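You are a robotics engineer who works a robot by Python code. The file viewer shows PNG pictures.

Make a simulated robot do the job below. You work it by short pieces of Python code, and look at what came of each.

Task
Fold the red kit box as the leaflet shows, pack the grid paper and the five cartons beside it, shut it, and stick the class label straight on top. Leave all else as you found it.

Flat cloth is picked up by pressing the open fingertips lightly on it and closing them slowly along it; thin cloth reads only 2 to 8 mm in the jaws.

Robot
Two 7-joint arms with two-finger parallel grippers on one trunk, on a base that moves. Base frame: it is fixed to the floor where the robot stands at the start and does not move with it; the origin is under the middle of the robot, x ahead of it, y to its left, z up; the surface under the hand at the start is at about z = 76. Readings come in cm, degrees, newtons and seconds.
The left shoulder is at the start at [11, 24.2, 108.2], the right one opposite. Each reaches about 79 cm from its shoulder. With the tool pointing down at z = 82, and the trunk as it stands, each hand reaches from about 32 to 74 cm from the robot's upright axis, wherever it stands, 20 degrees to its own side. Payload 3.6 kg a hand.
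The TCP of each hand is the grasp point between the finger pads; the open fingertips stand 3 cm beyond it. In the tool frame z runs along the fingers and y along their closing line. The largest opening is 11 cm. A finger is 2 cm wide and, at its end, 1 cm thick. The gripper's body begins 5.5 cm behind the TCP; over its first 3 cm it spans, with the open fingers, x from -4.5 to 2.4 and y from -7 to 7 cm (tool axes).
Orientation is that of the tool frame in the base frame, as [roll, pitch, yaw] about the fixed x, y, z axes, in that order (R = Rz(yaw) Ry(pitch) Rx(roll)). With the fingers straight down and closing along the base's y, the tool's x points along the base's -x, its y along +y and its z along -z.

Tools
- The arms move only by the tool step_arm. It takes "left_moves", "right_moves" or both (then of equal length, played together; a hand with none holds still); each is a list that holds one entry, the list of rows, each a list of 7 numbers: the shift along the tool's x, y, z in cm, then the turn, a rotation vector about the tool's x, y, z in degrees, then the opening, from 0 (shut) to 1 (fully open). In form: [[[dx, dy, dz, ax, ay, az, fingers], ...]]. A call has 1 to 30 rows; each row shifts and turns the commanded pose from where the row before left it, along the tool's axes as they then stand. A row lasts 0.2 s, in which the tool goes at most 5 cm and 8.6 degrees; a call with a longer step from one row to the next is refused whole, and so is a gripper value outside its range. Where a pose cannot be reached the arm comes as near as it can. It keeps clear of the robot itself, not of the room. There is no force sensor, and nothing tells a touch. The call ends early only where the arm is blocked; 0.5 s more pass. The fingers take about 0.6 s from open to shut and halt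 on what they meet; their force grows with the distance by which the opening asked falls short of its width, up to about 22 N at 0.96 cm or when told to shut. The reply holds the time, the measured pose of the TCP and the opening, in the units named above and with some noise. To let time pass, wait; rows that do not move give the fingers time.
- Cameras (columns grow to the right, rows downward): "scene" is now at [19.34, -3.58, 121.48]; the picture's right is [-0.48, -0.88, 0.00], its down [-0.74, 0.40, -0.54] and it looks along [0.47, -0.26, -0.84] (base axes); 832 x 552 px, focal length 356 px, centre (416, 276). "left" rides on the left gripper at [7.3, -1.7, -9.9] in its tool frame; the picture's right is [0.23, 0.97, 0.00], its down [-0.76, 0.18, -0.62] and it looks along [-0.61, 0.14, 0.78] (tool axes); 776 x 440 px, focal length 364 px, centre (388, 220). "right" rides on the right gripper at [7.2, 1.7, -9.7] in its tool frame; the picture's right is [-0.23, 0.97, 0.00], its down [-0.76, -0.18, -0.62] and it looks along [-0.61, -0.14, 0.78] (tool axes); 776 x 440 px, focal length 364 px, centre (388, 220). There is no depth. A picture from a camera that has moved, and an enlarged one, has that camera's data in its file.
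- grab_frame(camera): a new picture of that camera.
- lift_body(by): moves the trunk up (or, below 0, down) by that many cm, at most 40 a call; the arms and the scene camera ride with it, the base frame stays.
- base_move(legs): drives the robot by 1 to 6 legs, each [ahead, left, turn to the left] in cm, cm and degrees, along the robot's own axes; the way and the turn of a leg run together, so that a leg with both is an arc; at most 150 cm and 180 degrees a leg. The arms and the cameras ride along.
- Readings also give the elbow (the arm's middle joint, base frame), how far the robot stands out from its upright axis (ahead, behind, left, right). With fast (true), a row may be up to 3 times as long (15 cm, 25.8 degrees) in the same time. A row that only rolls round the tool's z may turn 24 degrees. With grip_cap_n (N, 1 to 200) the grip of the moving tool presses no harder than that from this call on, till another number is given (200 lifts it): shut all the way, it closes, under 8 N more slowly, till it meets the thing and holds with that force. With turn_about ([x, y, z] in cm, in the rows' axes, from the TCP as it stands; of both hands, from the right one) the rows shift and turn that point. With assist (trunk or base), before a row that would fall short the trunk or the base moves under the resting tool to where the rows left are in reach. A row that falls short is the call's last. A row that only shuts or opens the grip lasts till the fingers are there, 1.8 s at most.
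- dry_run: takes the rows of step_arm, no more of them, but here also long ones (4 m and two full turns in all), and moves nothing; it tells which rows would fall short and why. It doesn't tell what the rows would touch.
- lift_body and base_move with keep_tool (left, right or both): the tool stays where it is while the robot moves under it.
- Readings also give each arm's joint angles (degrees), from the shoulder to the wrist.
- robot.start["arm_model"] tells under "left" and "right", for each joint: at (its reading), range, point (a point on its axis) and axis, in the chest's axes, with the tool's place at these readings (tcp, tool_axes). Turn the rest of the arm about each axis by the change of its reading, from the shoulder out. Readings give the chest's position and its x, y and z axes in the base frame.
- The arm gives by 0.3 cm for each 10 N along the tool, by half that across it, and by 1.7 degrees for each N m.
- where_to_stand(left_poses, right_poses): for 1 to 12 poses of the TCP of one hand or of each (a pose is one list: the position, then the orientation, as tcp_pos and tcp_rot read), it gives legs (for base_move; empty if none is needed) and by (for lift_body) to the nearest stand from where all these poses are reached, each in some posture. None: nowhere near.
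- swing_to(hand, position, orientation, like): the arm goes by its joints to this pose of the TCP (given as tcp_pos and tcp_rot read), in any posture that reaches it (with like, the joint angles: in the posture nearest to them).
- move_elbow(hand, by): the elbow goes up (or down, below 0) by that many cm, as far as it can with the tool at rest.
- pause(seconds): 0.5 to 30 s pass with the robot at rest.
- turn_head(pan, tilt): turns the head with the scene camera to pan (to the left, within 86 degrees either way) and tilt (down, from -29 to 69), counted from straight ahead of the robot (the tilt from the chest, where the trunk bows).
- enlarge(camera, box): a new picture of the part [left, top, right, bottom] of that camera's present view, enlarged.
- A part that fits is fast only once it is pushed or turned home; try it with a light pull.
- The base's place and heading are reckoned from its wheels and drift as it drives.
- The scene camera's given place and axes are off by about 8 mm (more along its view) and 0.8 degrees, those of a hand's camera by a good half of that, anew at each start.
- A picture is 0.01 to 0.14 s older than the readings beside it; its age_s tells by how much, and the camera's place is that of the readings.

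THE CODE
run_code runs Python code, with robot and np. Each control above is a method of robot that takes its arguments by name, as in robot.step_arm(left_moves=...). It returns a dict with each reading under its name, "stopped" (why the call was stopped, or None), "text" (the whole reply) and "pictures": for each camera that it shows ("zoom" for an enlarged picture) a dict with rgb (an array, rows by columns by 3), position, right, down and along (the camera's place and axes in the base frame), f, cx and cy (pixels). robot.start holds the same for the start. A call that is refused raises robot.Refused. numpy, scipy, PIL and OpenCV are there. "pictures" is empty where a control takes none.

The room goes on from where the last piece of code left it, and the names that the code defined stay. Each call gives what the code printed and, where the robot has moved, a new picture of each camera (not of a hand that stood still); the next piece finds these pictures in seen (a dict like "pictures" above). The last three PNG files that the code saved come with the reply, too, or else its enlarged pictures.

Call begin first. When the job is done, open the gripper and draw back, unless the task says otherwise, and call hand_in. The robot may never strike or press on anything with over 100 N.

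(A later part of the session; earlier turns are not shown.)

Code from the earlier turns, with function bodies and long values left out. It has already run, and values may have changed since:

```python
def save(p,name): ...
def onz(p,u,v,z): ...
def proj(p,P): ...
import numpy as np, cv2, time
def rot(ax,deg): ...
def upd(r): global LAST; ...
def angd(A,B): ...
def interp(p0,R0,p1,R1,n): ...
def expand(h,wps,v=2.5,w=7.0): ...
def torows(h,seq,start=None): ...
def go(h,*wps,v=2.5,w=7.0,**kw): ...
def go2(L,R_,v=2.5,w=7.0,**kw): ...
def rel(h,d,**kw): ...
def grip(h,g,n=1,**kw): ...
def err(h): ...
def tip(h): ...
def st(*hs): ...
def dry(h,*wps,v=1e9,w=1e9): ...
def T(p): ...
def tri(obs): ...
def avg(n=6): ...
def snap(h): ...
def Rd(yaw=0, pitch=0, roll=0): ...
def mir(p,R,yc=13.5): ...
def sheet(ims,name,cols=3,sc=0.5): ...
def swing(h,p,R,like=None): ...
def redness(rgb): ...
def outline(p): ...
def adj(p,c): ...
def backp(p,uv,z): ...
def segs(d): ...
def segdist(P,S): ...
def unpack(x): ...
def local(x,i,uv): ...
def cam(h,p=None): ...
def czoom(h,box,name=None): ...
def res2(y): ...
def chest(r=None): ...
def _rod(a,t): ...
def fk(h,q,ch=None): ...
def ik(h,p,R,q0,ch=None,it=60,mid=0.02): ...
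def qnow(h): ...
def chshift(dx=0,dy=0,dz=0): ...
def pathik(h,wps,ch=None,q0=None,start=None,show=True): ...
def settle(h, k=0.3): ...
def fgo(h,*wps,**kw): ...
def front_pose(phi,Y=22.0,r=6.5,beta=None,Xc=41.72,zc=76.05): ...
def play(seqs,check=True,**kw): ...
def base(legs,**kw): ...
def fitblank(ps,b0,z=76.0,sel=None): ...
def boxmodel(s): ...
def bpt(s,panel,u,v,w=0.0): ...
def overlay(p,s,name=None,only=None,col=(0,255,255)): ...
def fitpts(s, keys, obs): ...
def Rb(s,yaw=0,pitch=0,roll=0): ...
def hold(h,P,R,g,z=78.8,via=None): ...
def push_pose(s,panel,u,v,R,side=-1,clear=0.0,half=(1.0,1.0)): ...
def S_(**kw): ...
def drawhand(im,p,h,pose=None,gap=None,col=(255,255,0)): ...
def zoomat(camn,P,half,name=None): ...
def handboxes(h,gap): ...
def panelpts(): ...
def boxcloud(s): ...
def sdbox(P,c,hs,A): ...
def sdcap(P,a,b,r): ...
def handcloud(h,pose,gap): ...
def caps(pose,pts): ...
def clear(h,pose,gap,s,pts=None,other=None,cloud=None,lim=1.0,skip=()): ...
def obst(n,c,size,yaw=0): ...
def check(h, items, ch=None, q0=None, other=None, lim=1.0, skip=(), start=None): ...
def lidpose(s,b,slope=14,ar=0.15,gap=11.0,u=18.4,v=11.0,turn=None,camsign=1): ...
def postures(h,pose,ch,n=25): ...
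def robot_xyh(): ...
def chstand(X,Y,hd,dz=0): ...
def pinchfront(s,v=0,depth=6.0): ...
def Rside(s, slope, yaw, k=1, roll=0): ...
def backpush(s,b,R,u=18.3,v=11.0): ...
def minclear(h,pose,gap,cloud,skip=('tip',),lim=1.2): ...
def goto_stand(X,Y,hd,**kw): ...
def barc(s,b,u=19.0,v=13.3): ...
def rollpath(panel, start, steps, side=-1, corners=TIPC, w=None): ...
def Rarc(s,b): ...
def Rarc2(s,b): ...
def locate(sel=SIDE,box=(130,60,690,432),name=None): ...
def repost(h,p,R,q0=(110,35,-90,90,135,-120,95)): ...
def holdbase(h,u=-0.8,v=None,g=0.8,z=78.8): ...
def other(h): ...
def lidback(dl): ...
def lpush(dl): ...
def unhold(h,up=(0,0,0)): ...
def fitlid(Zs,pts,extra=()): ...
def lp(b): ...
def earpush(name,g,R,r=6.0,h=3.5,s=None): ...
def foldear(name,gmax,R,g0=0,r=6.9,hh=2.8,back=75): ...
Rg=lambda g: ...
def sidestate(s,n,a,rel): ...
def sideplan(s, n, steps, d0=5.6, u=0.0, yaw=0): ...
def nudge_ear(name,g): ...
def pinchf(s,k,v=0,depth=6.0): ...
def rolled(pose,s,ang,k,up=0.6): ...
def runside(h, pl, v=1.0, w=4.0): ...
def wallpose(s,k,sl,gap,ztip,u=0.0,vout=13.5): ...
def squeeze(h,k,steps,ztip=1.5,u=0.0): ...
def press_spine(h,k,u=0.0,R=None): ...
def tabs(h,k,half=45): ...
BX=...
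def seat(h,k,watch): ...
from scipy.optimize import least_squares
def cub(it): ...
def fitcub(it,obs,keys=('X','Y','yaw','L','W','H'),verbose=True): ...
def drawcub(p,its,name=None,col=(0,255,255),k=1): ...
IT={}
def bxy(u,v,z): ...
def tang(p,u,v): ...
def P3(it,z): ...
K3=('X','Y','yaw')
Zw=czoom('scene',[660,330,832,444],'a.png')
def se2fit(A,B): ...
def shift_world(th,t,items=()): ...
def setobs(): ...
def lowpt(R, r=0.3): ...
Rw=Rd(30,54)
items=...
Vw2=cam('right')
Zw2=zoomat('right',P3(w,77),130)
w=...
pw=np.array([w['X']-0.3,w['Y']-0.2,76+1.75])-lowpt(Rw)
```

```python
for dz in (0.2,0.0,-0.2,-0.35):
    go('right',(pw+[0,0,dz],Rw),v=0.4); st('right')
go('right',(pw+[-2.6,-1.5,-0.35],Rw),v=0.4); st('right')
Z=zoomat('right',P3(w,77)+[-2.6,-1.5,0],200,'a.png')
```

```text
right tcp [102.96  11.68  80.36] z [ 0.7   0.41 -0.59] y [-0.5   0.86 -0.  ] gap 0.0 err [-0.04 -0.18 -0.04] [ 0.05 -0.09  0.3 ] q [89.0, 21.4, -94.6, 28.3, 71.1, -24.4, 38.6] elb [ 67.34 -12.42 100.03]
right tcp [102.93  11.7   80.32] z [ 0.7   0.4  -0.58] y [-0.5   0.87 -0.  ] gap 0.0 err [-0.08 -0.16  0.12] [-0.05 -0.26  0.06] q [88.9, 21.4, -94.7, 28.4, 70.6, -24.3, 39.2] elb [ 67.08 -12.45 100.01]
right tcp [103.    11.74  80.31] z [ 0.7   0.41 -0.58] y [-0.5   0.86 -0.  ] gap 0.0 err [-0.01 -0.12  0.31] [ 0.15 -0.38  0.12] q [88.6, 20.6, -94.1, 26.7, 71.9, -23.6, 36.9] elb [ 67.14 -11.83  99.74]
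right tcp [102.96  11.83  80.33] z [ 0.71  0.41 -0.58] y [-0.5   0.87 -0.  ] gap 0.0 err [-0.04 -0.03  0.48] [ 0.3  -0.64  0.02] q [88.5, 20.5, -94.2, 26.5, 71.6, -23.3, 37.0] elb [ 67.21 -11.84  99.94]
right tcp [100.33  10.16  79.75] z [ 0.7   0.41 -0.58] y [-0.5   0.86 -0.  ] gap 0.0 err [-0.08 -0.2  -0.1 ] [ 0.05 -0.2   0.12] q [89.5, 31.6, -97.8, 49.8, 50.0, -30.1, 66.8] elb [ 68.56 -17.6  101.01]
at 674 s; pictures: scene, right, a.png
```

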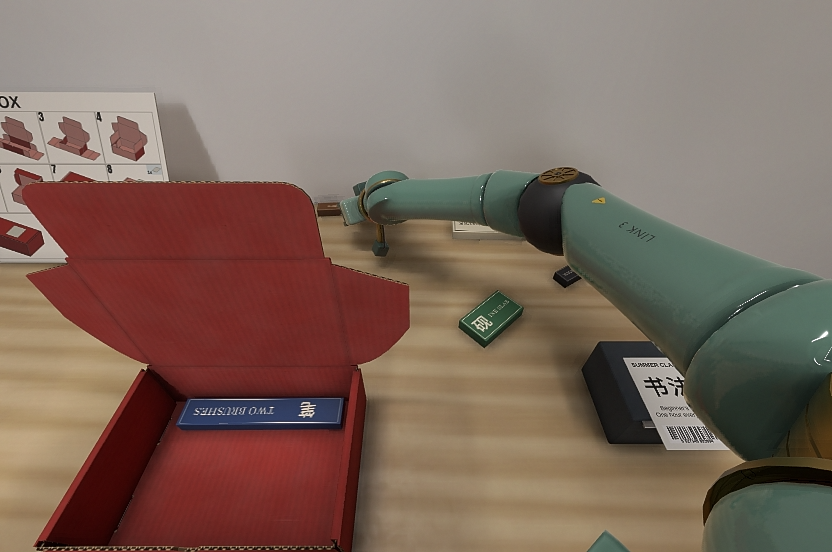

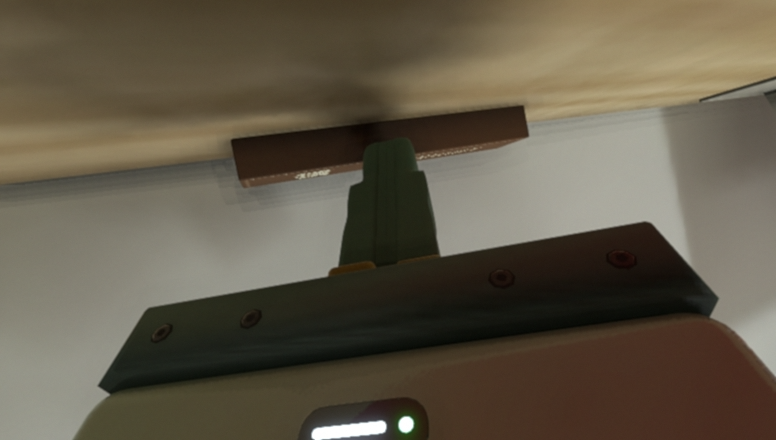

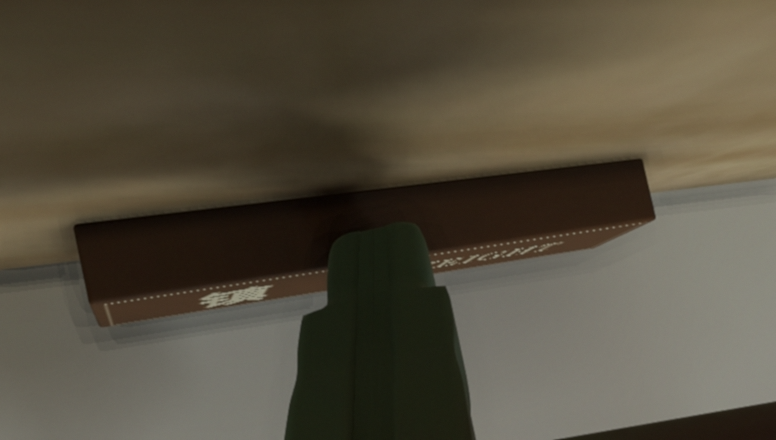

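```python
w2=fitcub(w,[(Z,(1,-1,0),(75,225)),(Z,(-1,-1,0),(642,159)),(Z,(1,-1,1),(89,299)),(Z,(-1,-1,1),(656,218))],keys=K3)
fgo('right',(pw+[-4,-2.3,0.5],Rw),(pw+[-8,-6,8],Rd(30,35),1.0)); st('right')
Zs1=czoom('right',[600,100,776,200],'a.png')
# skirting: foot and top edge at the room corner
for uv in [(427,207),(505,150),(520,124),(300,150),(300,126)]: print(uv,[onz(Zw,*uv,z).round(1) for z in (0,6,8,10)])
```

```text
{'X': 105.18, 'Y': 12.71, 'yaw': -88.29, 'L': 15.06, 'W': 2.94, 'H': 1.72} res [0.08 0.17 0.12 0.17]
right tcp [94.75  5.89 88.38] z [ 0.5   0.29 -0.82] y [-0.5   0.87  0.  ] gap 10.99 err [-0.18  0.02  0.12] [ 0.07 -0.12  0.  ] q [104.2, 43.8, -98.5, 71.9, 86.8, -62.2, 58.3] elb [ 69.88 -23.73 108.16]
(427, 207) [array([ 106. , -130.6,    0. ]), array([ 102.6, -124.3,    6. ]), array([ 101.5, -122.2,    8. ]), array([ 100.4, -120.1,   10. ])]
(505, 150) [array([ 111.2, -140.5,    0. ]), array([ 107.5, -133.7,    6. ]), array([ 106.3, -131.5,    8. ]), array([ 105.1, -129.2,   10. ])]
(520, 124) [array([ 113.6, -143.5,    0. ]), array([ 109.8, -136.6,    6. ]), array([ 108.6, -134.3,    8. ]), array([ 107.3, -131.9,   10. ])]
(300, 150) [array([ 111.3, -123.6,   -0. ]), array([ 107.6, -117.7,    6. ]), array([ 106.4, -115.7,    8. ]), array([ 105.2, -113.7,   10. ])]
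(300, 126) [array([ 113.6, -125.1,    0. ]), array([ 109.8, -119. ,    6. ]), array([ 108.5, -117. ,    8. ]), array([ 107.3, -115. ,   10. ])]
at 675 s; pictures: scene, right, a.png
```

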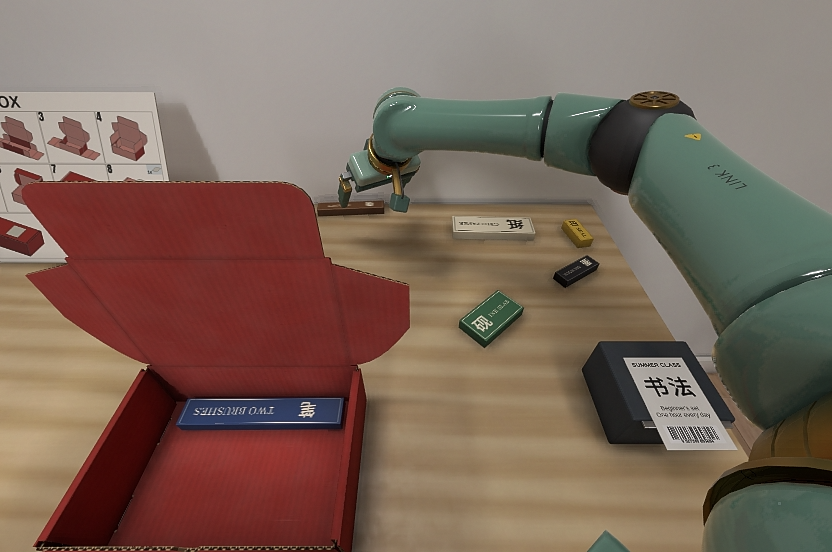

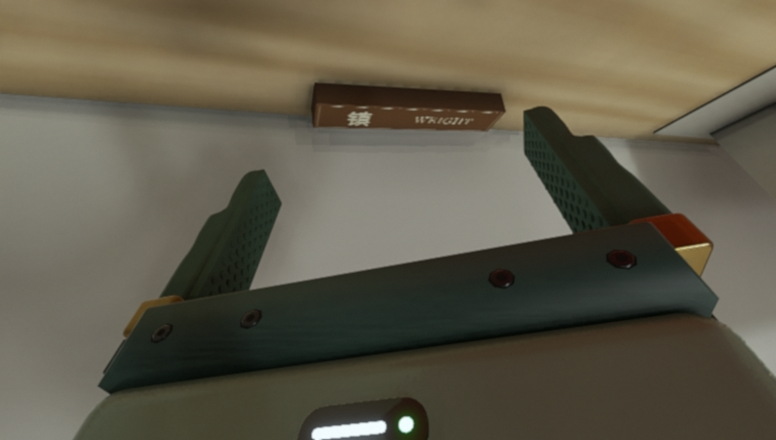

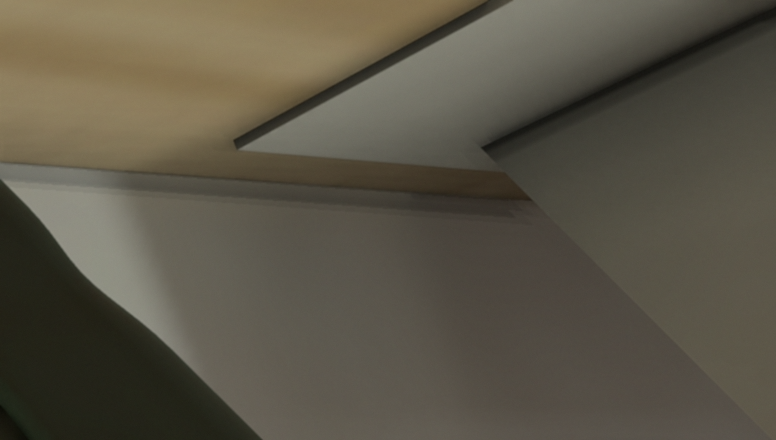

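```python
fgo('right',(np.array([86,-12,93.]),Rd(18,35)))
base([[0,0,12]])
upd(robot.turn_head(pan=-47,tilt=45))
fgo('right',(np.array([95,6.5,88.]),Rd(30,32))); st('right')
Zw2=zoomat('right',P3(w,77),130); drawcub(Zw2,w,'b.png');
```

```text
robot [15.67 -7.92  0.  ] 46.7
right tcp [95.06  6.59 87.9 ] z [ 0.46  0.26 -0.85] y [-0.5   0.87  0.  ] gap 10.99 err [ 0.04  0.06 -0.07] [-0.02  0.15  0.04] q [104.1, 63.7, -98.1, 81.7, 88.3, -66.4, 60.5] elb [ 71.63 -22.61 108.1 ]
at 681 s; pictures: scene, right, left, b.png
```

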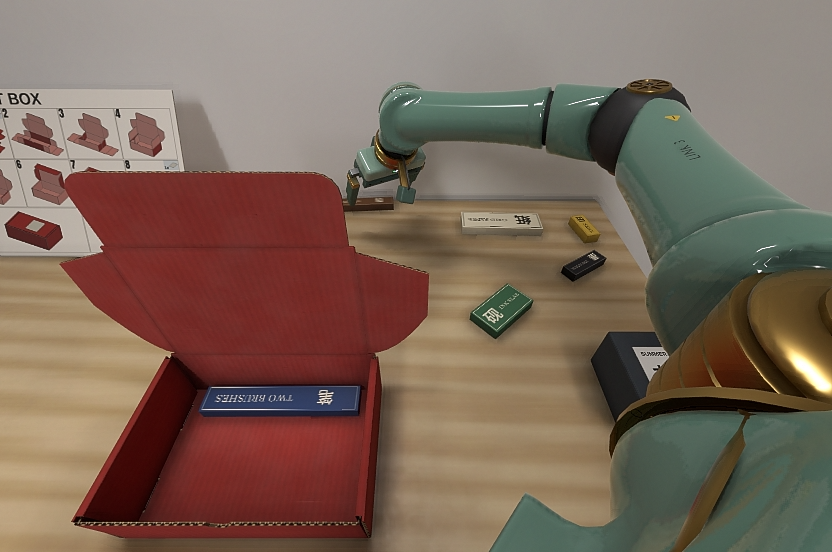

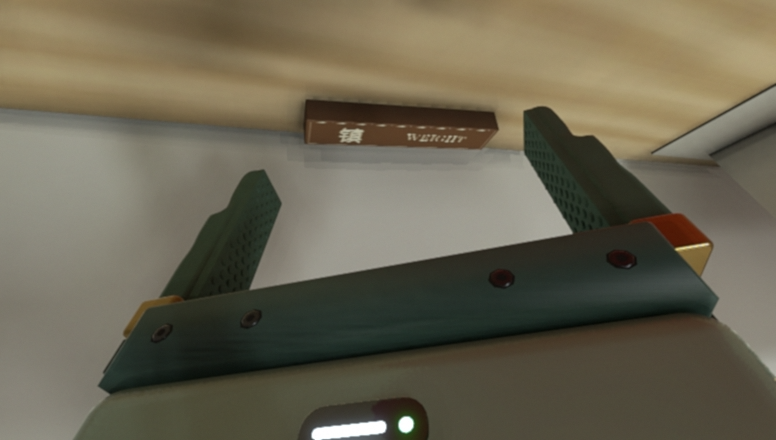

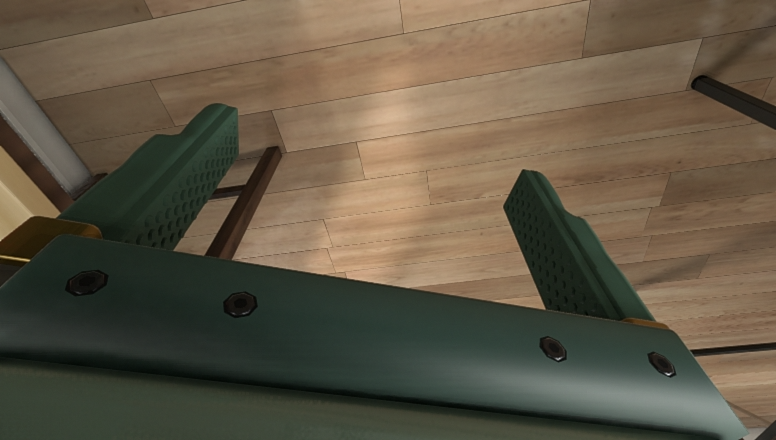

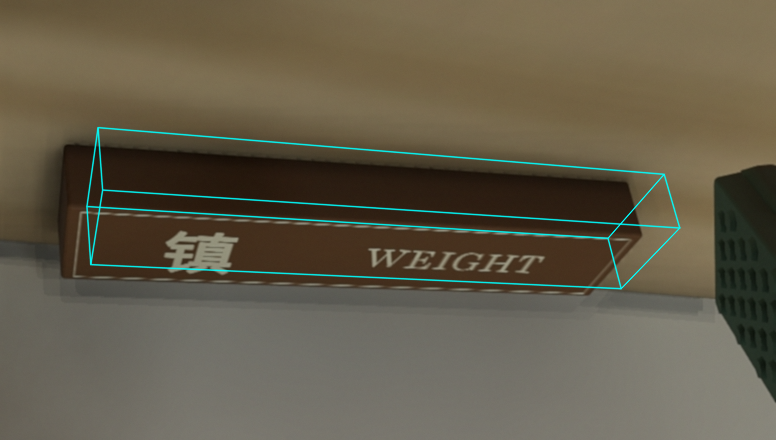

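```python
w=IT['weight']=fitcub(w,[(Zw2,(1,-1,0),(64,145)),(Zw2,(-1,-1,0),(627,182)),(Zw2,(1,-1,1),(67,205)),(Zw2,(-1,-1,1),(641,235)),(Zw2,(1,1,1),(62,277)),(Zw2,(-1,1,1),(589,295))],keys=K3)
setobs(); print('edge',onz(Zw2,20,242,76),onz(Zw2,700,297,76))
Rw=Rd(22,50)
far=w['X']+1.5
ph=np.array([far+0.95,w['Y']-0.9,77.85])-lowpt(Rw); print(ph, 'far corner X',(ph+Rw@np.array([-1,-1,3]))[0],(ph+Rw@np.array([-1,1,3]))[0])
items=[('c',(ph+[-3,-1,4],Rw),0,BX),('d',(ph+[0,0,0.5],Rw),0,BX),('e',(ph+[0,0,-0.55],Rw),0,BX),('f',(ph+[-8,0,-0.55],Rw),0,BX)]
check('right',items,other=other('right'),lim=2.5,skip=('table',))
print(dry('right',*[it[1] for it in items]))
```

```text
{'X': 105.44, 'Y': 12.22, 'yaw': -86.8, 'L': 15.06, 'W': 2.94, 'H': 1.72} res [0.07 0.1  0.04 0.12 0.1  0.07]
edge [108.4    3.99  76.  ] [108.59  25.83  76.  ]
[106.39  10.71  80.42] far corner X 109.49485955595203 108.74564636912021
c [103.4   9.7  84.4] ik 0.0 mg 59 [ 89  52 -87  61  57 -47  68] elb [ 72 -17 103] {'tip-:wall': 1.75}
d [106.4  10.7  80.9] ik 0.0 mg 36 [ 86  41 -85  38  64 -36  52] elb [ 71 -12 101] {'tip-:wall': -1.24, 'tip+:weight': 0.82}
e [106.4  10.7  79.9] ik 0.0 mg 33 [ 84  40 -83  35  63 -34  50] elb [ 70 -11 100] {'tip-:wall': -1.24, 'tip+:weight': 0.1}
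f [98.4 10.7 79.9] ik 0.0 mg 64 [ 80  53 -83  72  45 -52  84] elb [ 71 -19 100] {}
every row is in reach
at 681 s; pictures: scene
```

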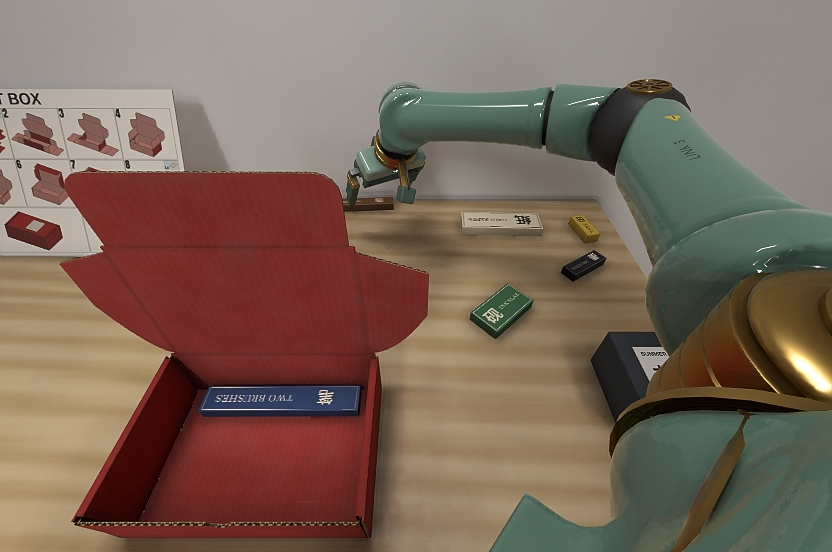

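```python
fgo('right',(ph+[-4,-1,4],Rw,0.0)); fgo('right',(ph+[-1.5,0,0.5],Rw,0.0),v=1.2); st('right')
ok=True
for dx in (-1.0,-0.6,-0.3,0):
    go('right',(ph+[dx,0,0.5],Rw),v=0.4); e,wv=err('right'); print(dx,e.round(2),wv.round(2))
    if e[0]<-0.3: ok=False; break
if ok:
    for dz in (0,-0.3,-0.55):
        go('right',(ph+[0,0,dz],Rw),v=0.4); e,wv=err('right'); print('z',dz,e.round(2),wv.round(2))
Z=zoomat('right',P3(w,77),200,'a.png')
```

```text
right tcp [104.75  10.72  80.94] z [ 0.71  0.29 -0.64] y [-0.37  0.93 -0.  ] gap 0.0 err [-0.1   0.01  0.01] [-0.02 -0.08  0.02] q [91.0, 45.3, -99.2, 48.6, 60.5, -35.9, 67.4] elb [ 71.52 -13.63 102.4 ]
-1.0 [-0.04  0.1  -0.08] [-0.08 -0.14  0.15]
-0.6 [-0.17 -0.03 -0.14] [-0.12 -0.05 -0.05]
-0.3 [-0.34  0.18 -0.01] [-0.12 -0.05 -0.05]
at 686 s; pictures: scene, right, a.png
```

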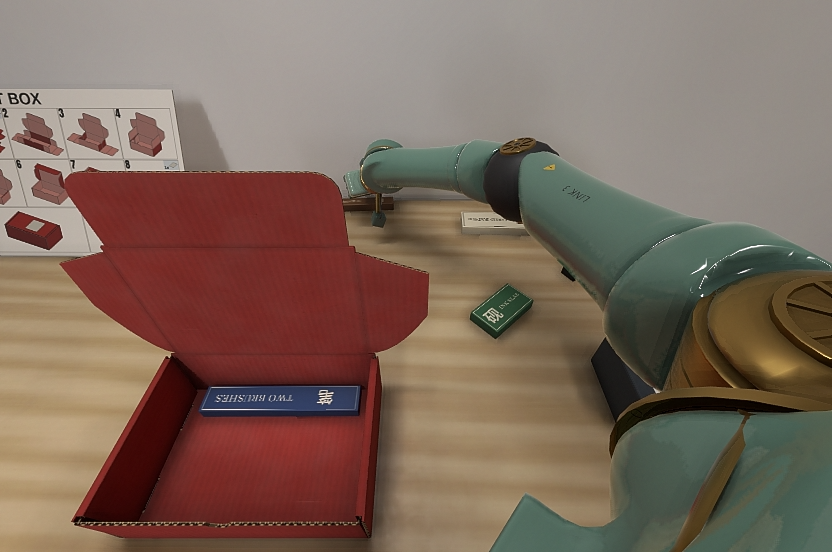

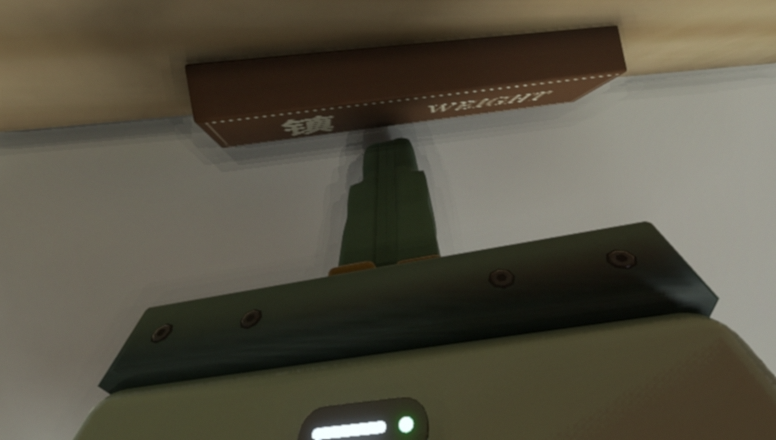

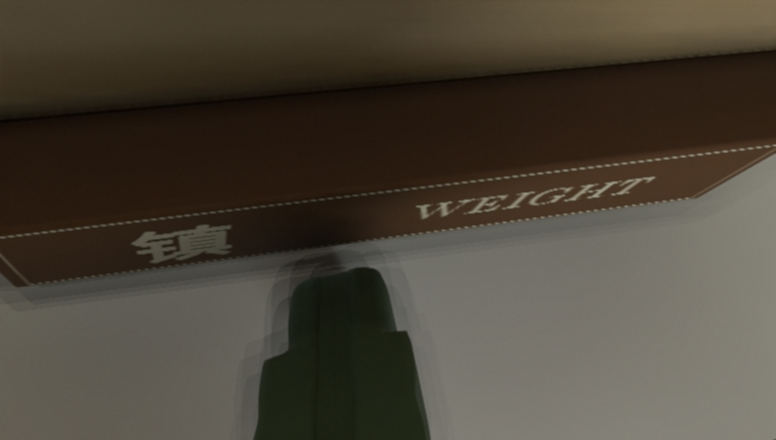

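```python
go('right',(ph+[-1.2,0,0.6],Rw),v=0.5); e,wv=err('right'); print(e.round(2),wv.round(2))
lim=(ph+[-0.65,0,0]+Rw@np.array([-1,-1,3]))[0]; print('far-corner limit',lim)
for yw,pt in [(6,52),(10,52),(6,55)]:
    R_=Rd(yw,pt); p_=np.array([far+0.8,w['Y']-0.9,77.85])-lowpt(R_); fc=(p_+R_@np.array([-1,-1,3]))[0]
    print(yw,pt,p_,fc); check('right',[('d',(p_+[0,0,0.5],R_),0,BX),('e',(p_+[0,0,-0.55],R_),0,BX)],lim=2.5,skip=('table','wall'))
    print(dry('right',(p_+[-1,0,0.6],R_),(p_+[0,0,-0.55],R_)))
```

```text
[-0.26  0.09 -0.02] [-0.18 -0.07 -0.13]
far-corner limit 108.84485955595203
6 52 [106.06  11.14  80.36] 109.12453148875545
d [106.1  11.1  80.9] ik 0.0 mg 34 [ 86  36 -86  36  50 -49  82] elb [ 70  -9 100] {'tip+:weight': 0.91}
e [106.1  11.1  79.8] ik 0.0 mg 31 [ 85  34 -84  33  48 -47  81] elb [ 70  -8 100] {'tip+:weight': 0.08}
every row is in reach
10 52 [106.07  11.02  80.36] 109.18118768909855
d [106.1  11.   80.9] ik 0.0 mg 37 [ 86  38 -86  39  50 -46  78] elb [ 70 -10 100] {'tip+:weight': 0.87}
e [106.1  11.   79.8] ik 0.0 mg 34 [ 84  37 -84  36  49 -44  77] elb [ 70  -9 100] {'tip+:weight': 0.08}
every row is in reach
6 55 [105.94  11.13  80.27] 109.06267005974846
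d [105.9  11.1  80.8] ik 0.0 mg 37 [ 85  37 -85  39  43 -49  88] elb [ 70  -9 100] {'tip+:weight': 0.89}
e [105.9  11.1  79.7] ik 0.0 mg 34 [ 83  35 -83  36  41 -48  87] elb [70 -9 99] {'tip+:weight': 0.04}
every row is in reach
at 687 s; pictures: scene, right
```

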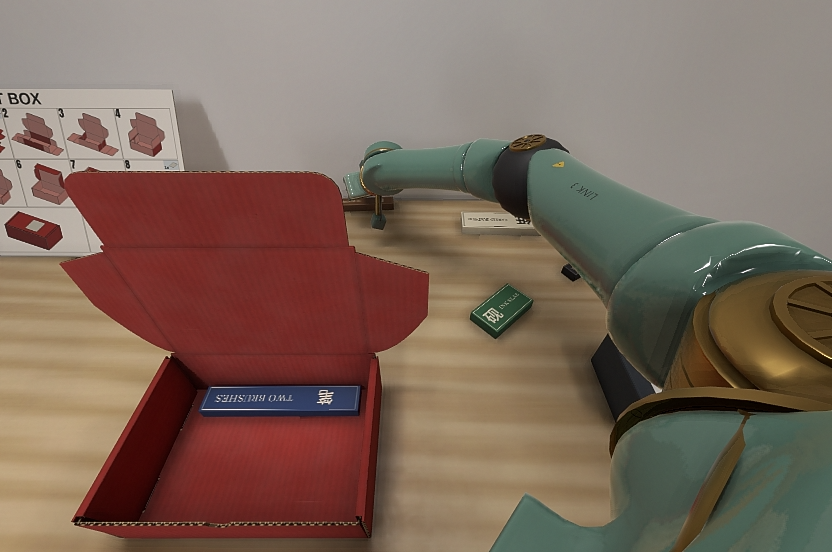

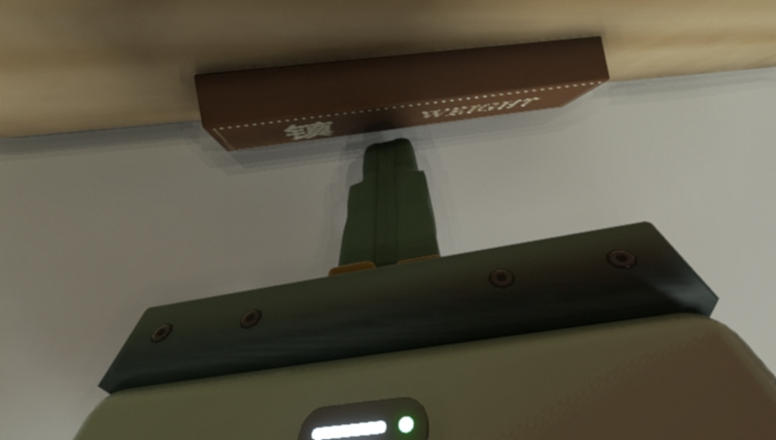

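```python
settle('right',0.75)
Rw=Rd(6,52); ph=np.array([far+0.85,w['Y']-0.9,77.85])-lowpt(Rw)
fgo('right',(ph+[-1,0,0.6],Rw),v=0.8,w=4)
for d in ([0,0,0.5],[0,0,0],[0,0,-0.3],[0,0,-0.5]):
    go('right',(ph+d,Rw),v=0.4); e,wv=err('right'); print(d,e.round(2),wv.round(2))
go('right',(ph+[-3,0,-0.5],Rw),v=0.4); e,wv=err('right'); print(e.round(2),wv.round(2))
Z=zoomat('scene',P3(w,77),70,'a.png')
```

```text
[0, 0, 0.5] [-0.35  0.07 -0.05] [0.01 0.5  0.08]
[0, 0, 0] [-0.35  0.1   0.43] [ 0.   0.  -0.5]
[0, 0, -0.3] [-0.19  0.16  0.78] [-0.08 -0.41 -0.46]
[0, 0, -0.5] [-0.33  0.16  0.43] [-0.02 -0.4  -0.28]
[0.17 0.19 0.12] [ 0.05  0.11 -0.22]
at 693 s; pictures: scene, right, a.png
```

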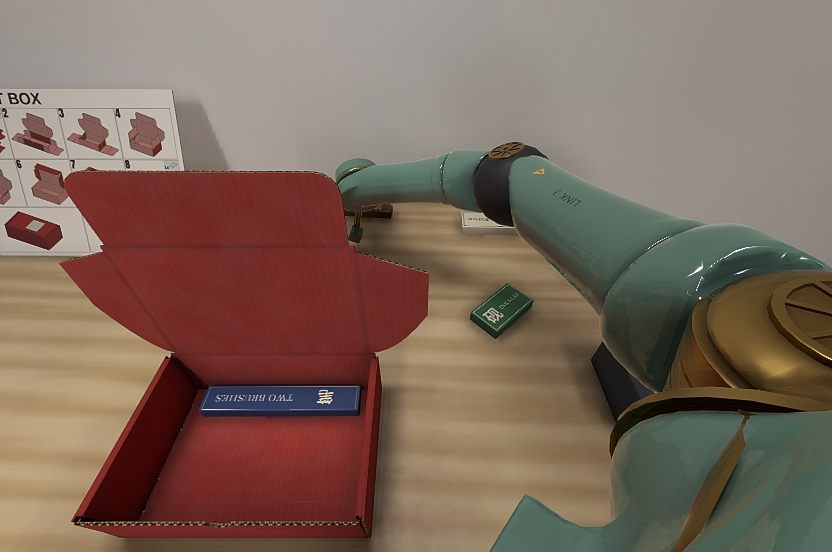

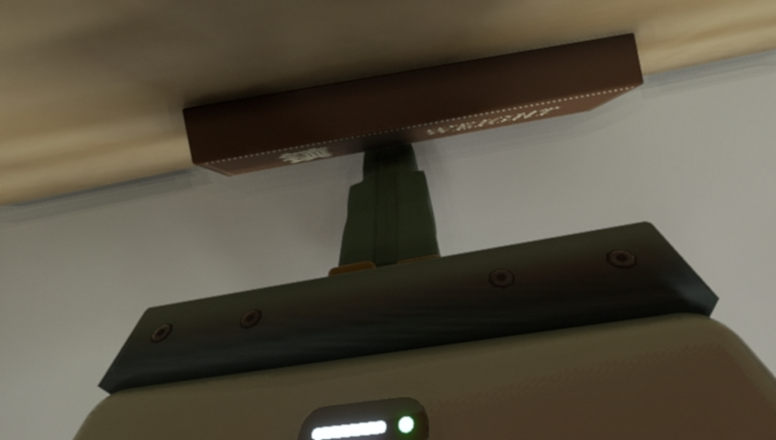

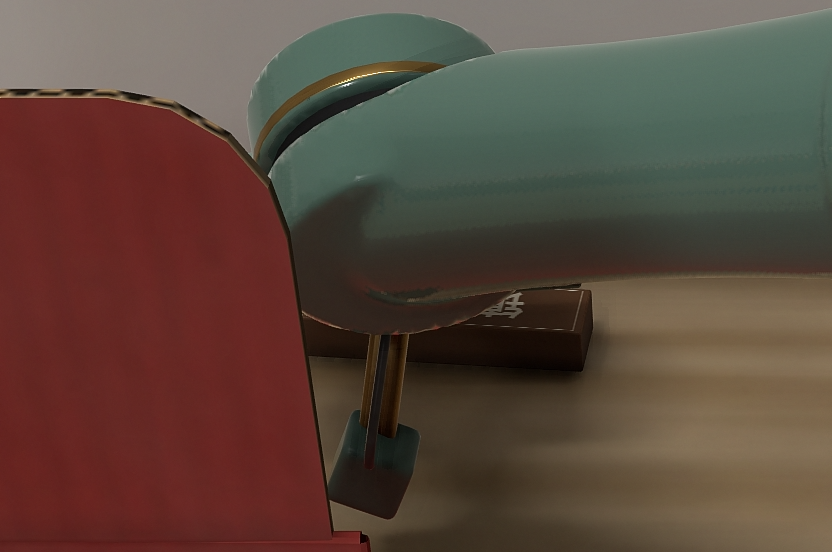

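```python
go('right',(ph+[-4,0,-0.8],Rw),(ph+[-9,-0.5,-0.8],Rw),v=0.6); e,wv=err('right'); print(e.round(2),wv.round(2))
V1=cam('right'); save(V1,'a.png')
go('right',(ph+[-16,-2,-0.8],Rw),v=0.7); e,wv=err('right'); print(e.round(2),wv.round(2)); st('right')
```

```text
[0.19 0.02 0.2 ] [ 0.38 -0.06  0.07]
[ 0.11 -0.06  0.15] [ 0.32 -0.07  0.09]
right tcp [90.21  9.08 79.71] z [ 0.78  0.09 -0.61] y [-0.11  0.99  0.01] gap 0.0 err [ 0.11 -0.06  0.15] [ 0.32 -0.07  0.09] q [89.3, 54.7, -101.1, 93.0, 47.1, -83.0, 127.8] elb [ 71.3  -19.1  103.09]
at 698 s; pictures: scene, right, a.png
```

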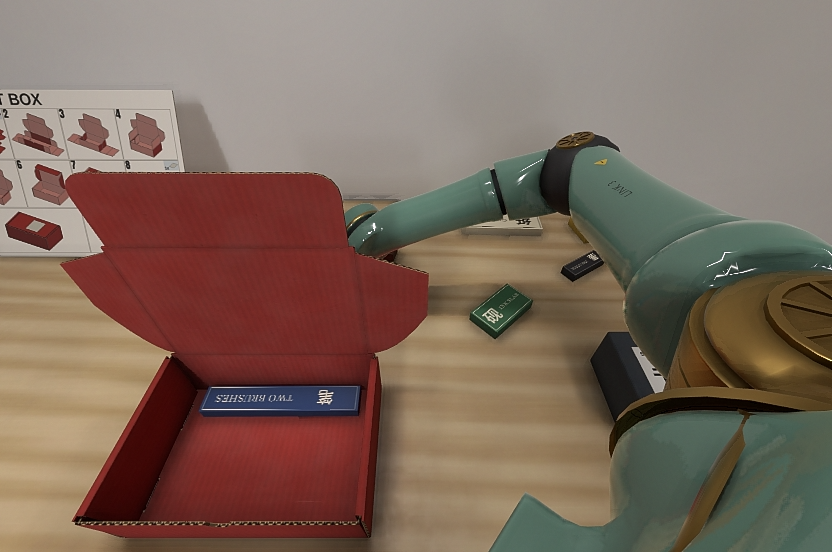

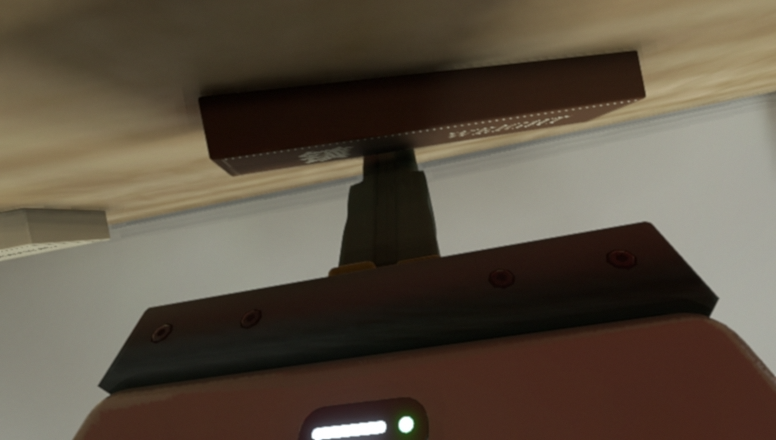

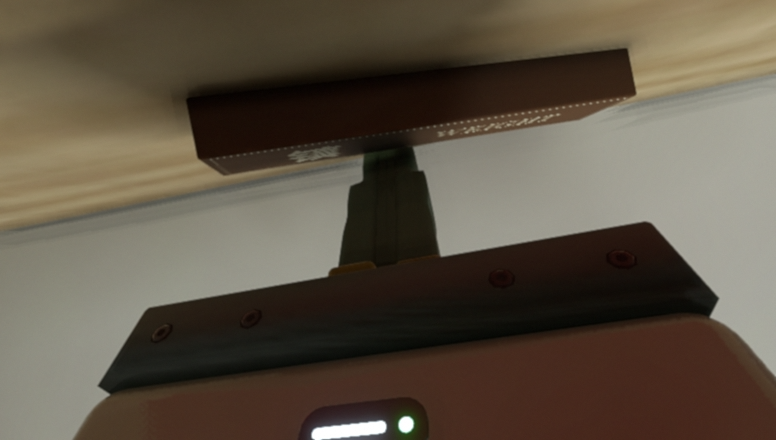

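```python
from scipy.ndimage import map_coordinates, gaussian_filter
from scipy.spatial import ConvexHull
def autofit(it,pics,keys=K3,rng=(0.9,0.6,0.35,0.25),verbose=True):
    it=dict(it); ims=[gaussian_filter(np.log(p['rgb'].astype(float)+12),(0.8,0.8,0)) for p in pics]
    for r_cm in rng:
        obs=[]
        for p,im in zip(pics,ims):
            C=cub(it); ks=list(C); uv=np.array([proj(p,C[k]) for k in ks]); hv=ConvexHull(uv).vertices; cen=uv.mean(0)
            H_,W_=im.shape[:2]
            for a,b in zip(hv,np.roll(hv,-1)):
                L=np.linalg.norm(uv[b]-uv[a]); 
                if L<8: continue
                t_=(uv[b]-uv[a])/L; n=np.array([t_[1],-t_[0]]); n*=np.sign(n@(uv[a]-cen))
                for f in np.linspace(0.12,0.88,max(3,int(L/8))):
                    P=C[ks[a]]*(1-f)+C[ks[b]]*f; q=proj(p,P); sc=np.linalg.norm(P-p['position'])/p['f']; r=max(3,r_cm/sc)
                    s=np.arange(-r,r+.01,0.5); Q=q+s[:,None]*n
                    if Q.min()<2 or Q[:,0].max()>W_-3 or Q[:,1].max()>H_-3: continue
                    pr=np.stack([map_coordinates(im[...,c],[Q[:,1]-.5,Q[:,0]-.5],order=1) for c in range(3)],1)
                    g=np.linalg.norm(np.gradient(pr,axis=0),axis=1); i=g.argmax()
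                    if 0<i<len(s)-1 and g[i]>0.02: obs.append((p,ks[a],ks[b],f,Q[i],n,sc))
        def res(x):
            s=dict(it); s.update(zip(keys,x)); C=cub(s)
            return np.array([(proj(p,C[a]*(1-f)+C[b]*f)-Q)@n*sc for p,a,b,f,Q,n,sc in obs])
        r=least_squares(res,[it[k] for k in keys],loss='cauchy',f_scale=r_cm/5); it.update(zip(keys,[float(x) for x in r.x]))
    if verbose: print({k:round(float(v),2) for k,v in it.items()},'n',len(obs),'inl',round(float((abs(r.fun)<0.1).mean()),2))
    return it
go('right',(ph+[-15.5,-2,1.0],Rw),v=1.0)
fgo('right',(np.array([90,7,88.]),Rd(15,25),1.0),(np.array([88,2,90.]),Rd(60,10)),(np.array([89,3,88.]),Rd(90,0))); st('right')
w.update(X=89.7,Y=10.8,yaw=-88)
V=cam('right'); w=IT['weight']=autofit(w,[V],rng=(1.5,1.0,0.6,0.35,0.25)); drawcub(V,w,'a.png');
```

```text
right tcp [89.04  2.98 88.06] z [-0.  0. -1.] y [-1. -0.  0.] gap 10.96 err [ 0.03 -0.01  0.04] [0.14 0.14 0.07] q [101.7, 58.9, -88.6, 71.7, 123.4, -107.6, 3.7] elb [ 71.84 -20.38 107.79]
{'X': 90.17, 'Y': 11.32, 'yaw': -105.04, 'L': 15.06, 'W': 2.94, 'H': 1.72} n 40 inl 0.85
at 703 s; pictures: scene, right, a.png
```

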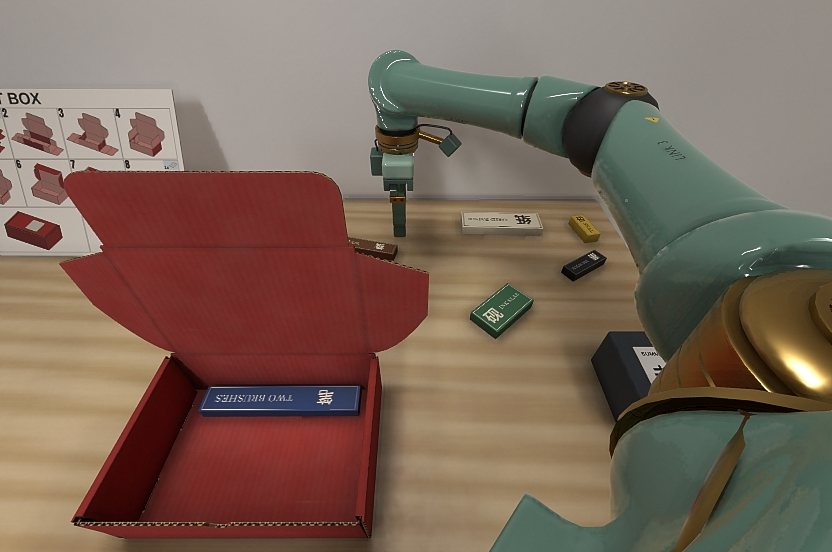

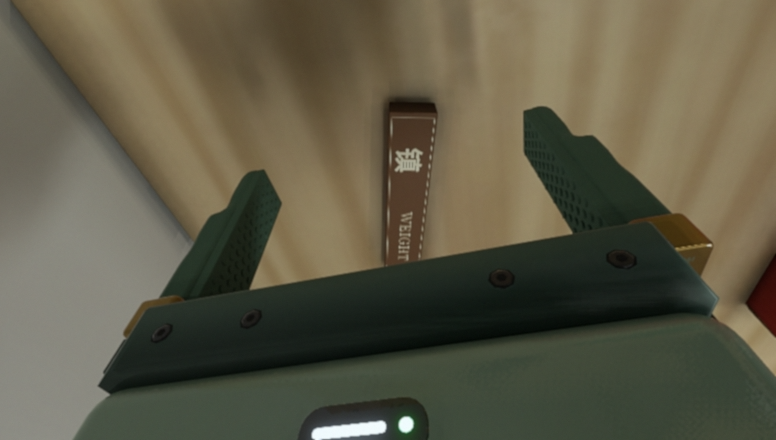

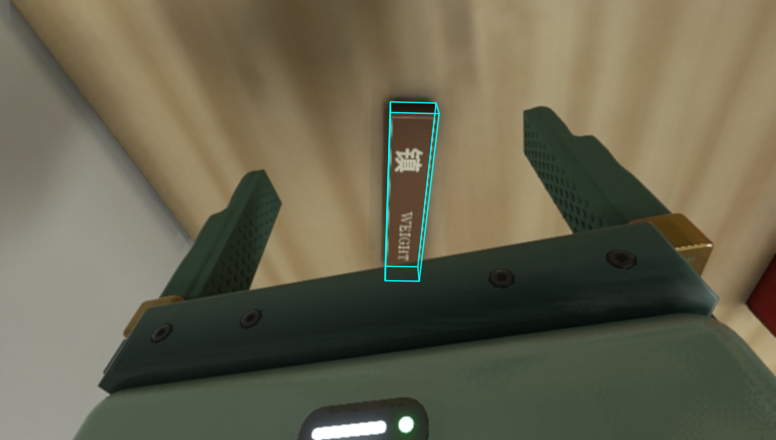

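```python
Zs=zoomat('scene',(84,-22,77),100)
old={k:dict(v) for k,v in IT.items()}
for k in ('paper','yellow','black','green'): IT[k]=autofit(IT[k],[Zs],rng=(1.2,0.8,0.5,0.35))
drawcub(Zs,list(IT.values()),'a.png')
ks=['green','black','yellow','paper']
th,t,r=se2fit([[old[k]['X'],old[k]['Y']] for k in ks],[[IT[k]['X'],IT[k]['Y']] for k in ks]); print(th,t,r.round(2))
shift_world(th,t,items=('blue',)); setobs()
HELD={}
def pick(h,name,tyaw,pitch=0,margin=2.2,cap=14,lift=5,zt=0.28):
    it=IT[name]; R=Rd(tyaw,pitch); z0=it.get('z0',76.0)
    low=(R@np.array([0.7,0,2.7]))[2]-0.3
    p=np.array([it['X'],it['Y'],z0+zt-low]); p[:2]-=(R@np.array([0,0,2.3]))[:2]
    g=(it['W']+margin)/11
    fgo(h,(p+[0,0,3.5],R,g),v=2.0); go(h,(p,R,g),v=1.0)
    grip(h,0.0,2,grip_cap_n=cap); e,wv=err(h); print('grip',LAST[h+'_finger_gap'],e.round(2),wv.round(2))
    go(h,(p+[0,0,lift],R),v=1.2); e,wv=err(h); print('lifted',LAST[h+'_finger_gap'],e.round(2),wv.round(2))
    HELD[h]=dict(name=name,dyaw=tyaw-it['yaw'],pitch=pitch,off=rot([0,0,1],-tyaw)@(p-np.array([it['X'],it['Y'],z0])))
def holdpose(h,X,Y,z0,tyaw):
    H=HELD[h]; return np.array([X,Y,z0])+rot([0,0,1],tyaw)@H['off'],Rd(tyaw,H['pitch'])
def place(h,X,Y,z0,tyaw,margin=1.2,up=5):
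    H=HELD[h]; it=IT[H['name']]; p,R=holdpose(h,X,Y,z0,tyaw)
    fgo(h,(p+[0,0,1.5],R),v=1.5); go(h,(p+[0,0,0.03],R),v=0.6); e,wv=err(h); print('down',e.round(2),wv.round(2))
    grip(h,(it['W']+margin)/11,2); go(h,(p+[0,0,up],R),v=1.2)
    it.update(X=float(X),Y=float(Y),z0=float(z0),yaw=tyaw-H['dyaw']); setobs(); HELD.pop(h)
pick('right','weight',w['yaw']+180); st('right')
```

```text
{'X': 97.21, 'Y': -18.39, 'yaw': -93.96, 'L': 17.0, 'W': 5.6, 'H': 1.9} n 99 inl 0.44
{'X': 95.25, 'Y': -36.0, 'yaw': 10.6, 'L': 6.97, 'W': 2.98, 'H': 2.08} n 46 inl 1.0
{'X': 83.99, 'Y': -32.2, 'yaw': -57.96, 'L': 9.01, 'W': 2.93, 'H': 1.69} n 56 inl 0.93
{'X': 72.74, 'Y': -14.33, 'yaw': -45.85, 'L': 9.98, 'W': 5.54, 'H': 1.87} n 69 inl 0.55
0.17139945740678583 [-0.25 -0.48] [[ 0.05 -0.03]
 [-0.03 -0.01]
 [-0.02  0.04]
 [-0.01  0.01]]
grip 2.97 [-0.1   0.03 -0.18] [ 0.1  -0.03 -0.16]
lifted 2.97 [-0.01  0.14 -0.08] [ 0.1  -0.03 -0.16]
right tcp [90.16 11.46 84.2 ] z [ 0.  0. -1.] y [-0.97  0.26  0.  ] gap 2.97 err [-0.01  0.14 -0.08] [ 0.1  -0.03 -0.16] q [98.9, 40.7, -90.0, 49.5, 120.8, -101.8, 12.3] elb [ 71.46 -10.39 105.85]
at 708 s; pictures: scene, right, a.png
```

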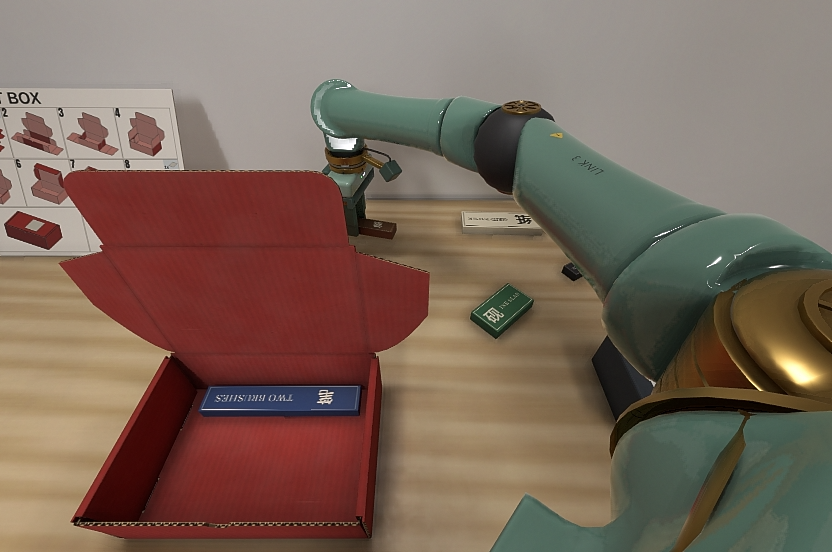

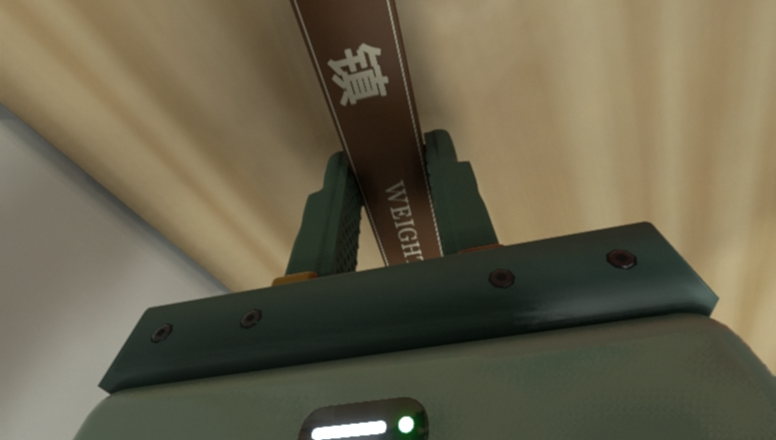

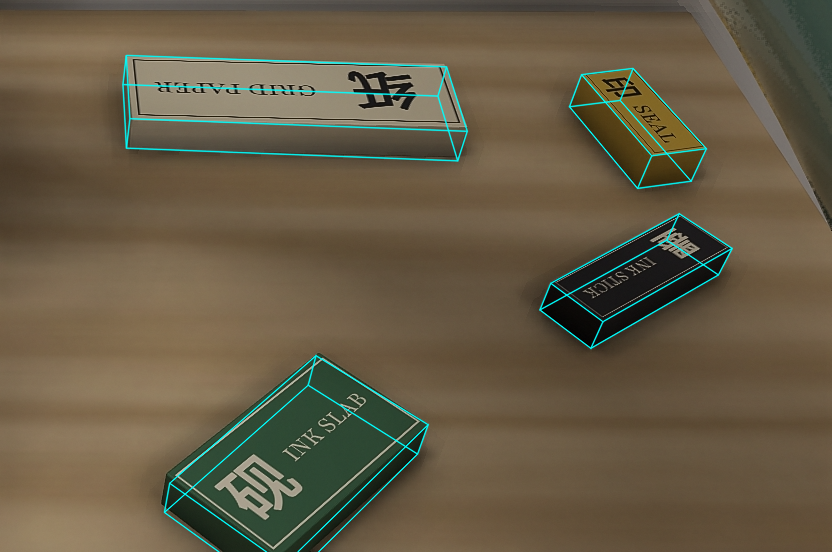

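```python
IT['green']['yaw']=-47.6; IT['paper']['yaw']=-92.2; setobs()
pp,Rp=holdpose('right',73.5,-25.0,76,0)
check('right',[('m',(np.array([85,-8,86.]),Rd(45)),3,BX),('o',(pp+[0,0,6],Rp),3,BX),('p',(pp,Rp),4.2,BX)],lim=2.5,skip=('table','weight'))
fgo('right',(np.array([88,2,86.]),Rd(70)),(np.array([83,-12,86.]),Rd(35)),(pp+[0,0,6],Rp),v=2.0)
st('right'); save(cam('right'),'a.png')
place('right',73.5,-25.0,76,0)
k=IT['black']
fgo('right',(P3(k,86)-4*np.array([np.cos(np.radians(k['yaw'])),np.sin(np.radians(k['yaw'])),0]),Rd(k['yaw']),0.8)); st('right')
V=cam('right'); IT['black']=autofit(k,[V]); drawcub(V,IT['black'],'b.png');
```

```text
m [85. -8. 86.] ik 0.0 mg 44 [ 100   81  -92   94  120 -102   47] elb [ 68 -31 108] {}
o [ 73.5 -25.   85.3] ik 0.0 mg 22 [ 89 118 -89 122 115 -89  77] elb [ 54 -45 112] {}
p [ 73.5 -25.   79.3] ik 0.0 mg 25 [ 83 114 -97 119 105 -74  74] elb [ 56 -44 112] {'tip+:green': 2.02}
right tcp [ 73.59 -24.85  85.34] z [ 0.  0. -1.] y [0. 1. 0.] gap 2.97 err [0.06 0.1  0.04] [ 0.14 -0.   -0.14] q [102.0, 117.8, -97.4, 122.4, 115.7, -97.7, 81.4] elb [ 53.35 -45.23 108.86]
down [ 0.02  0.09 -0.12] [-0.  -0.1 -0.2]
right tcp [ 81.83 -28.69  86.04] z [-0.01  0.01 -1.  ] y [ 0.85  0.53 -0.  ] gap 8.75 err [-0.03  0.08  0.03] [ 0.26  0.24 -0.1 ] q [93.9, 110.7, -89.3, 100.1, 121.8, -96.5, 123.0] elb [ 57.35 -43.21 109.87]
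{'X': 83.41, 'Y': -32.43, 'yaw': -61.09, 'L': 9.01, 'W': 2.93, 'H': 1.69} n 36 inl 0.58
at 720 s; pictures: scene, right, a.png, b.png
```

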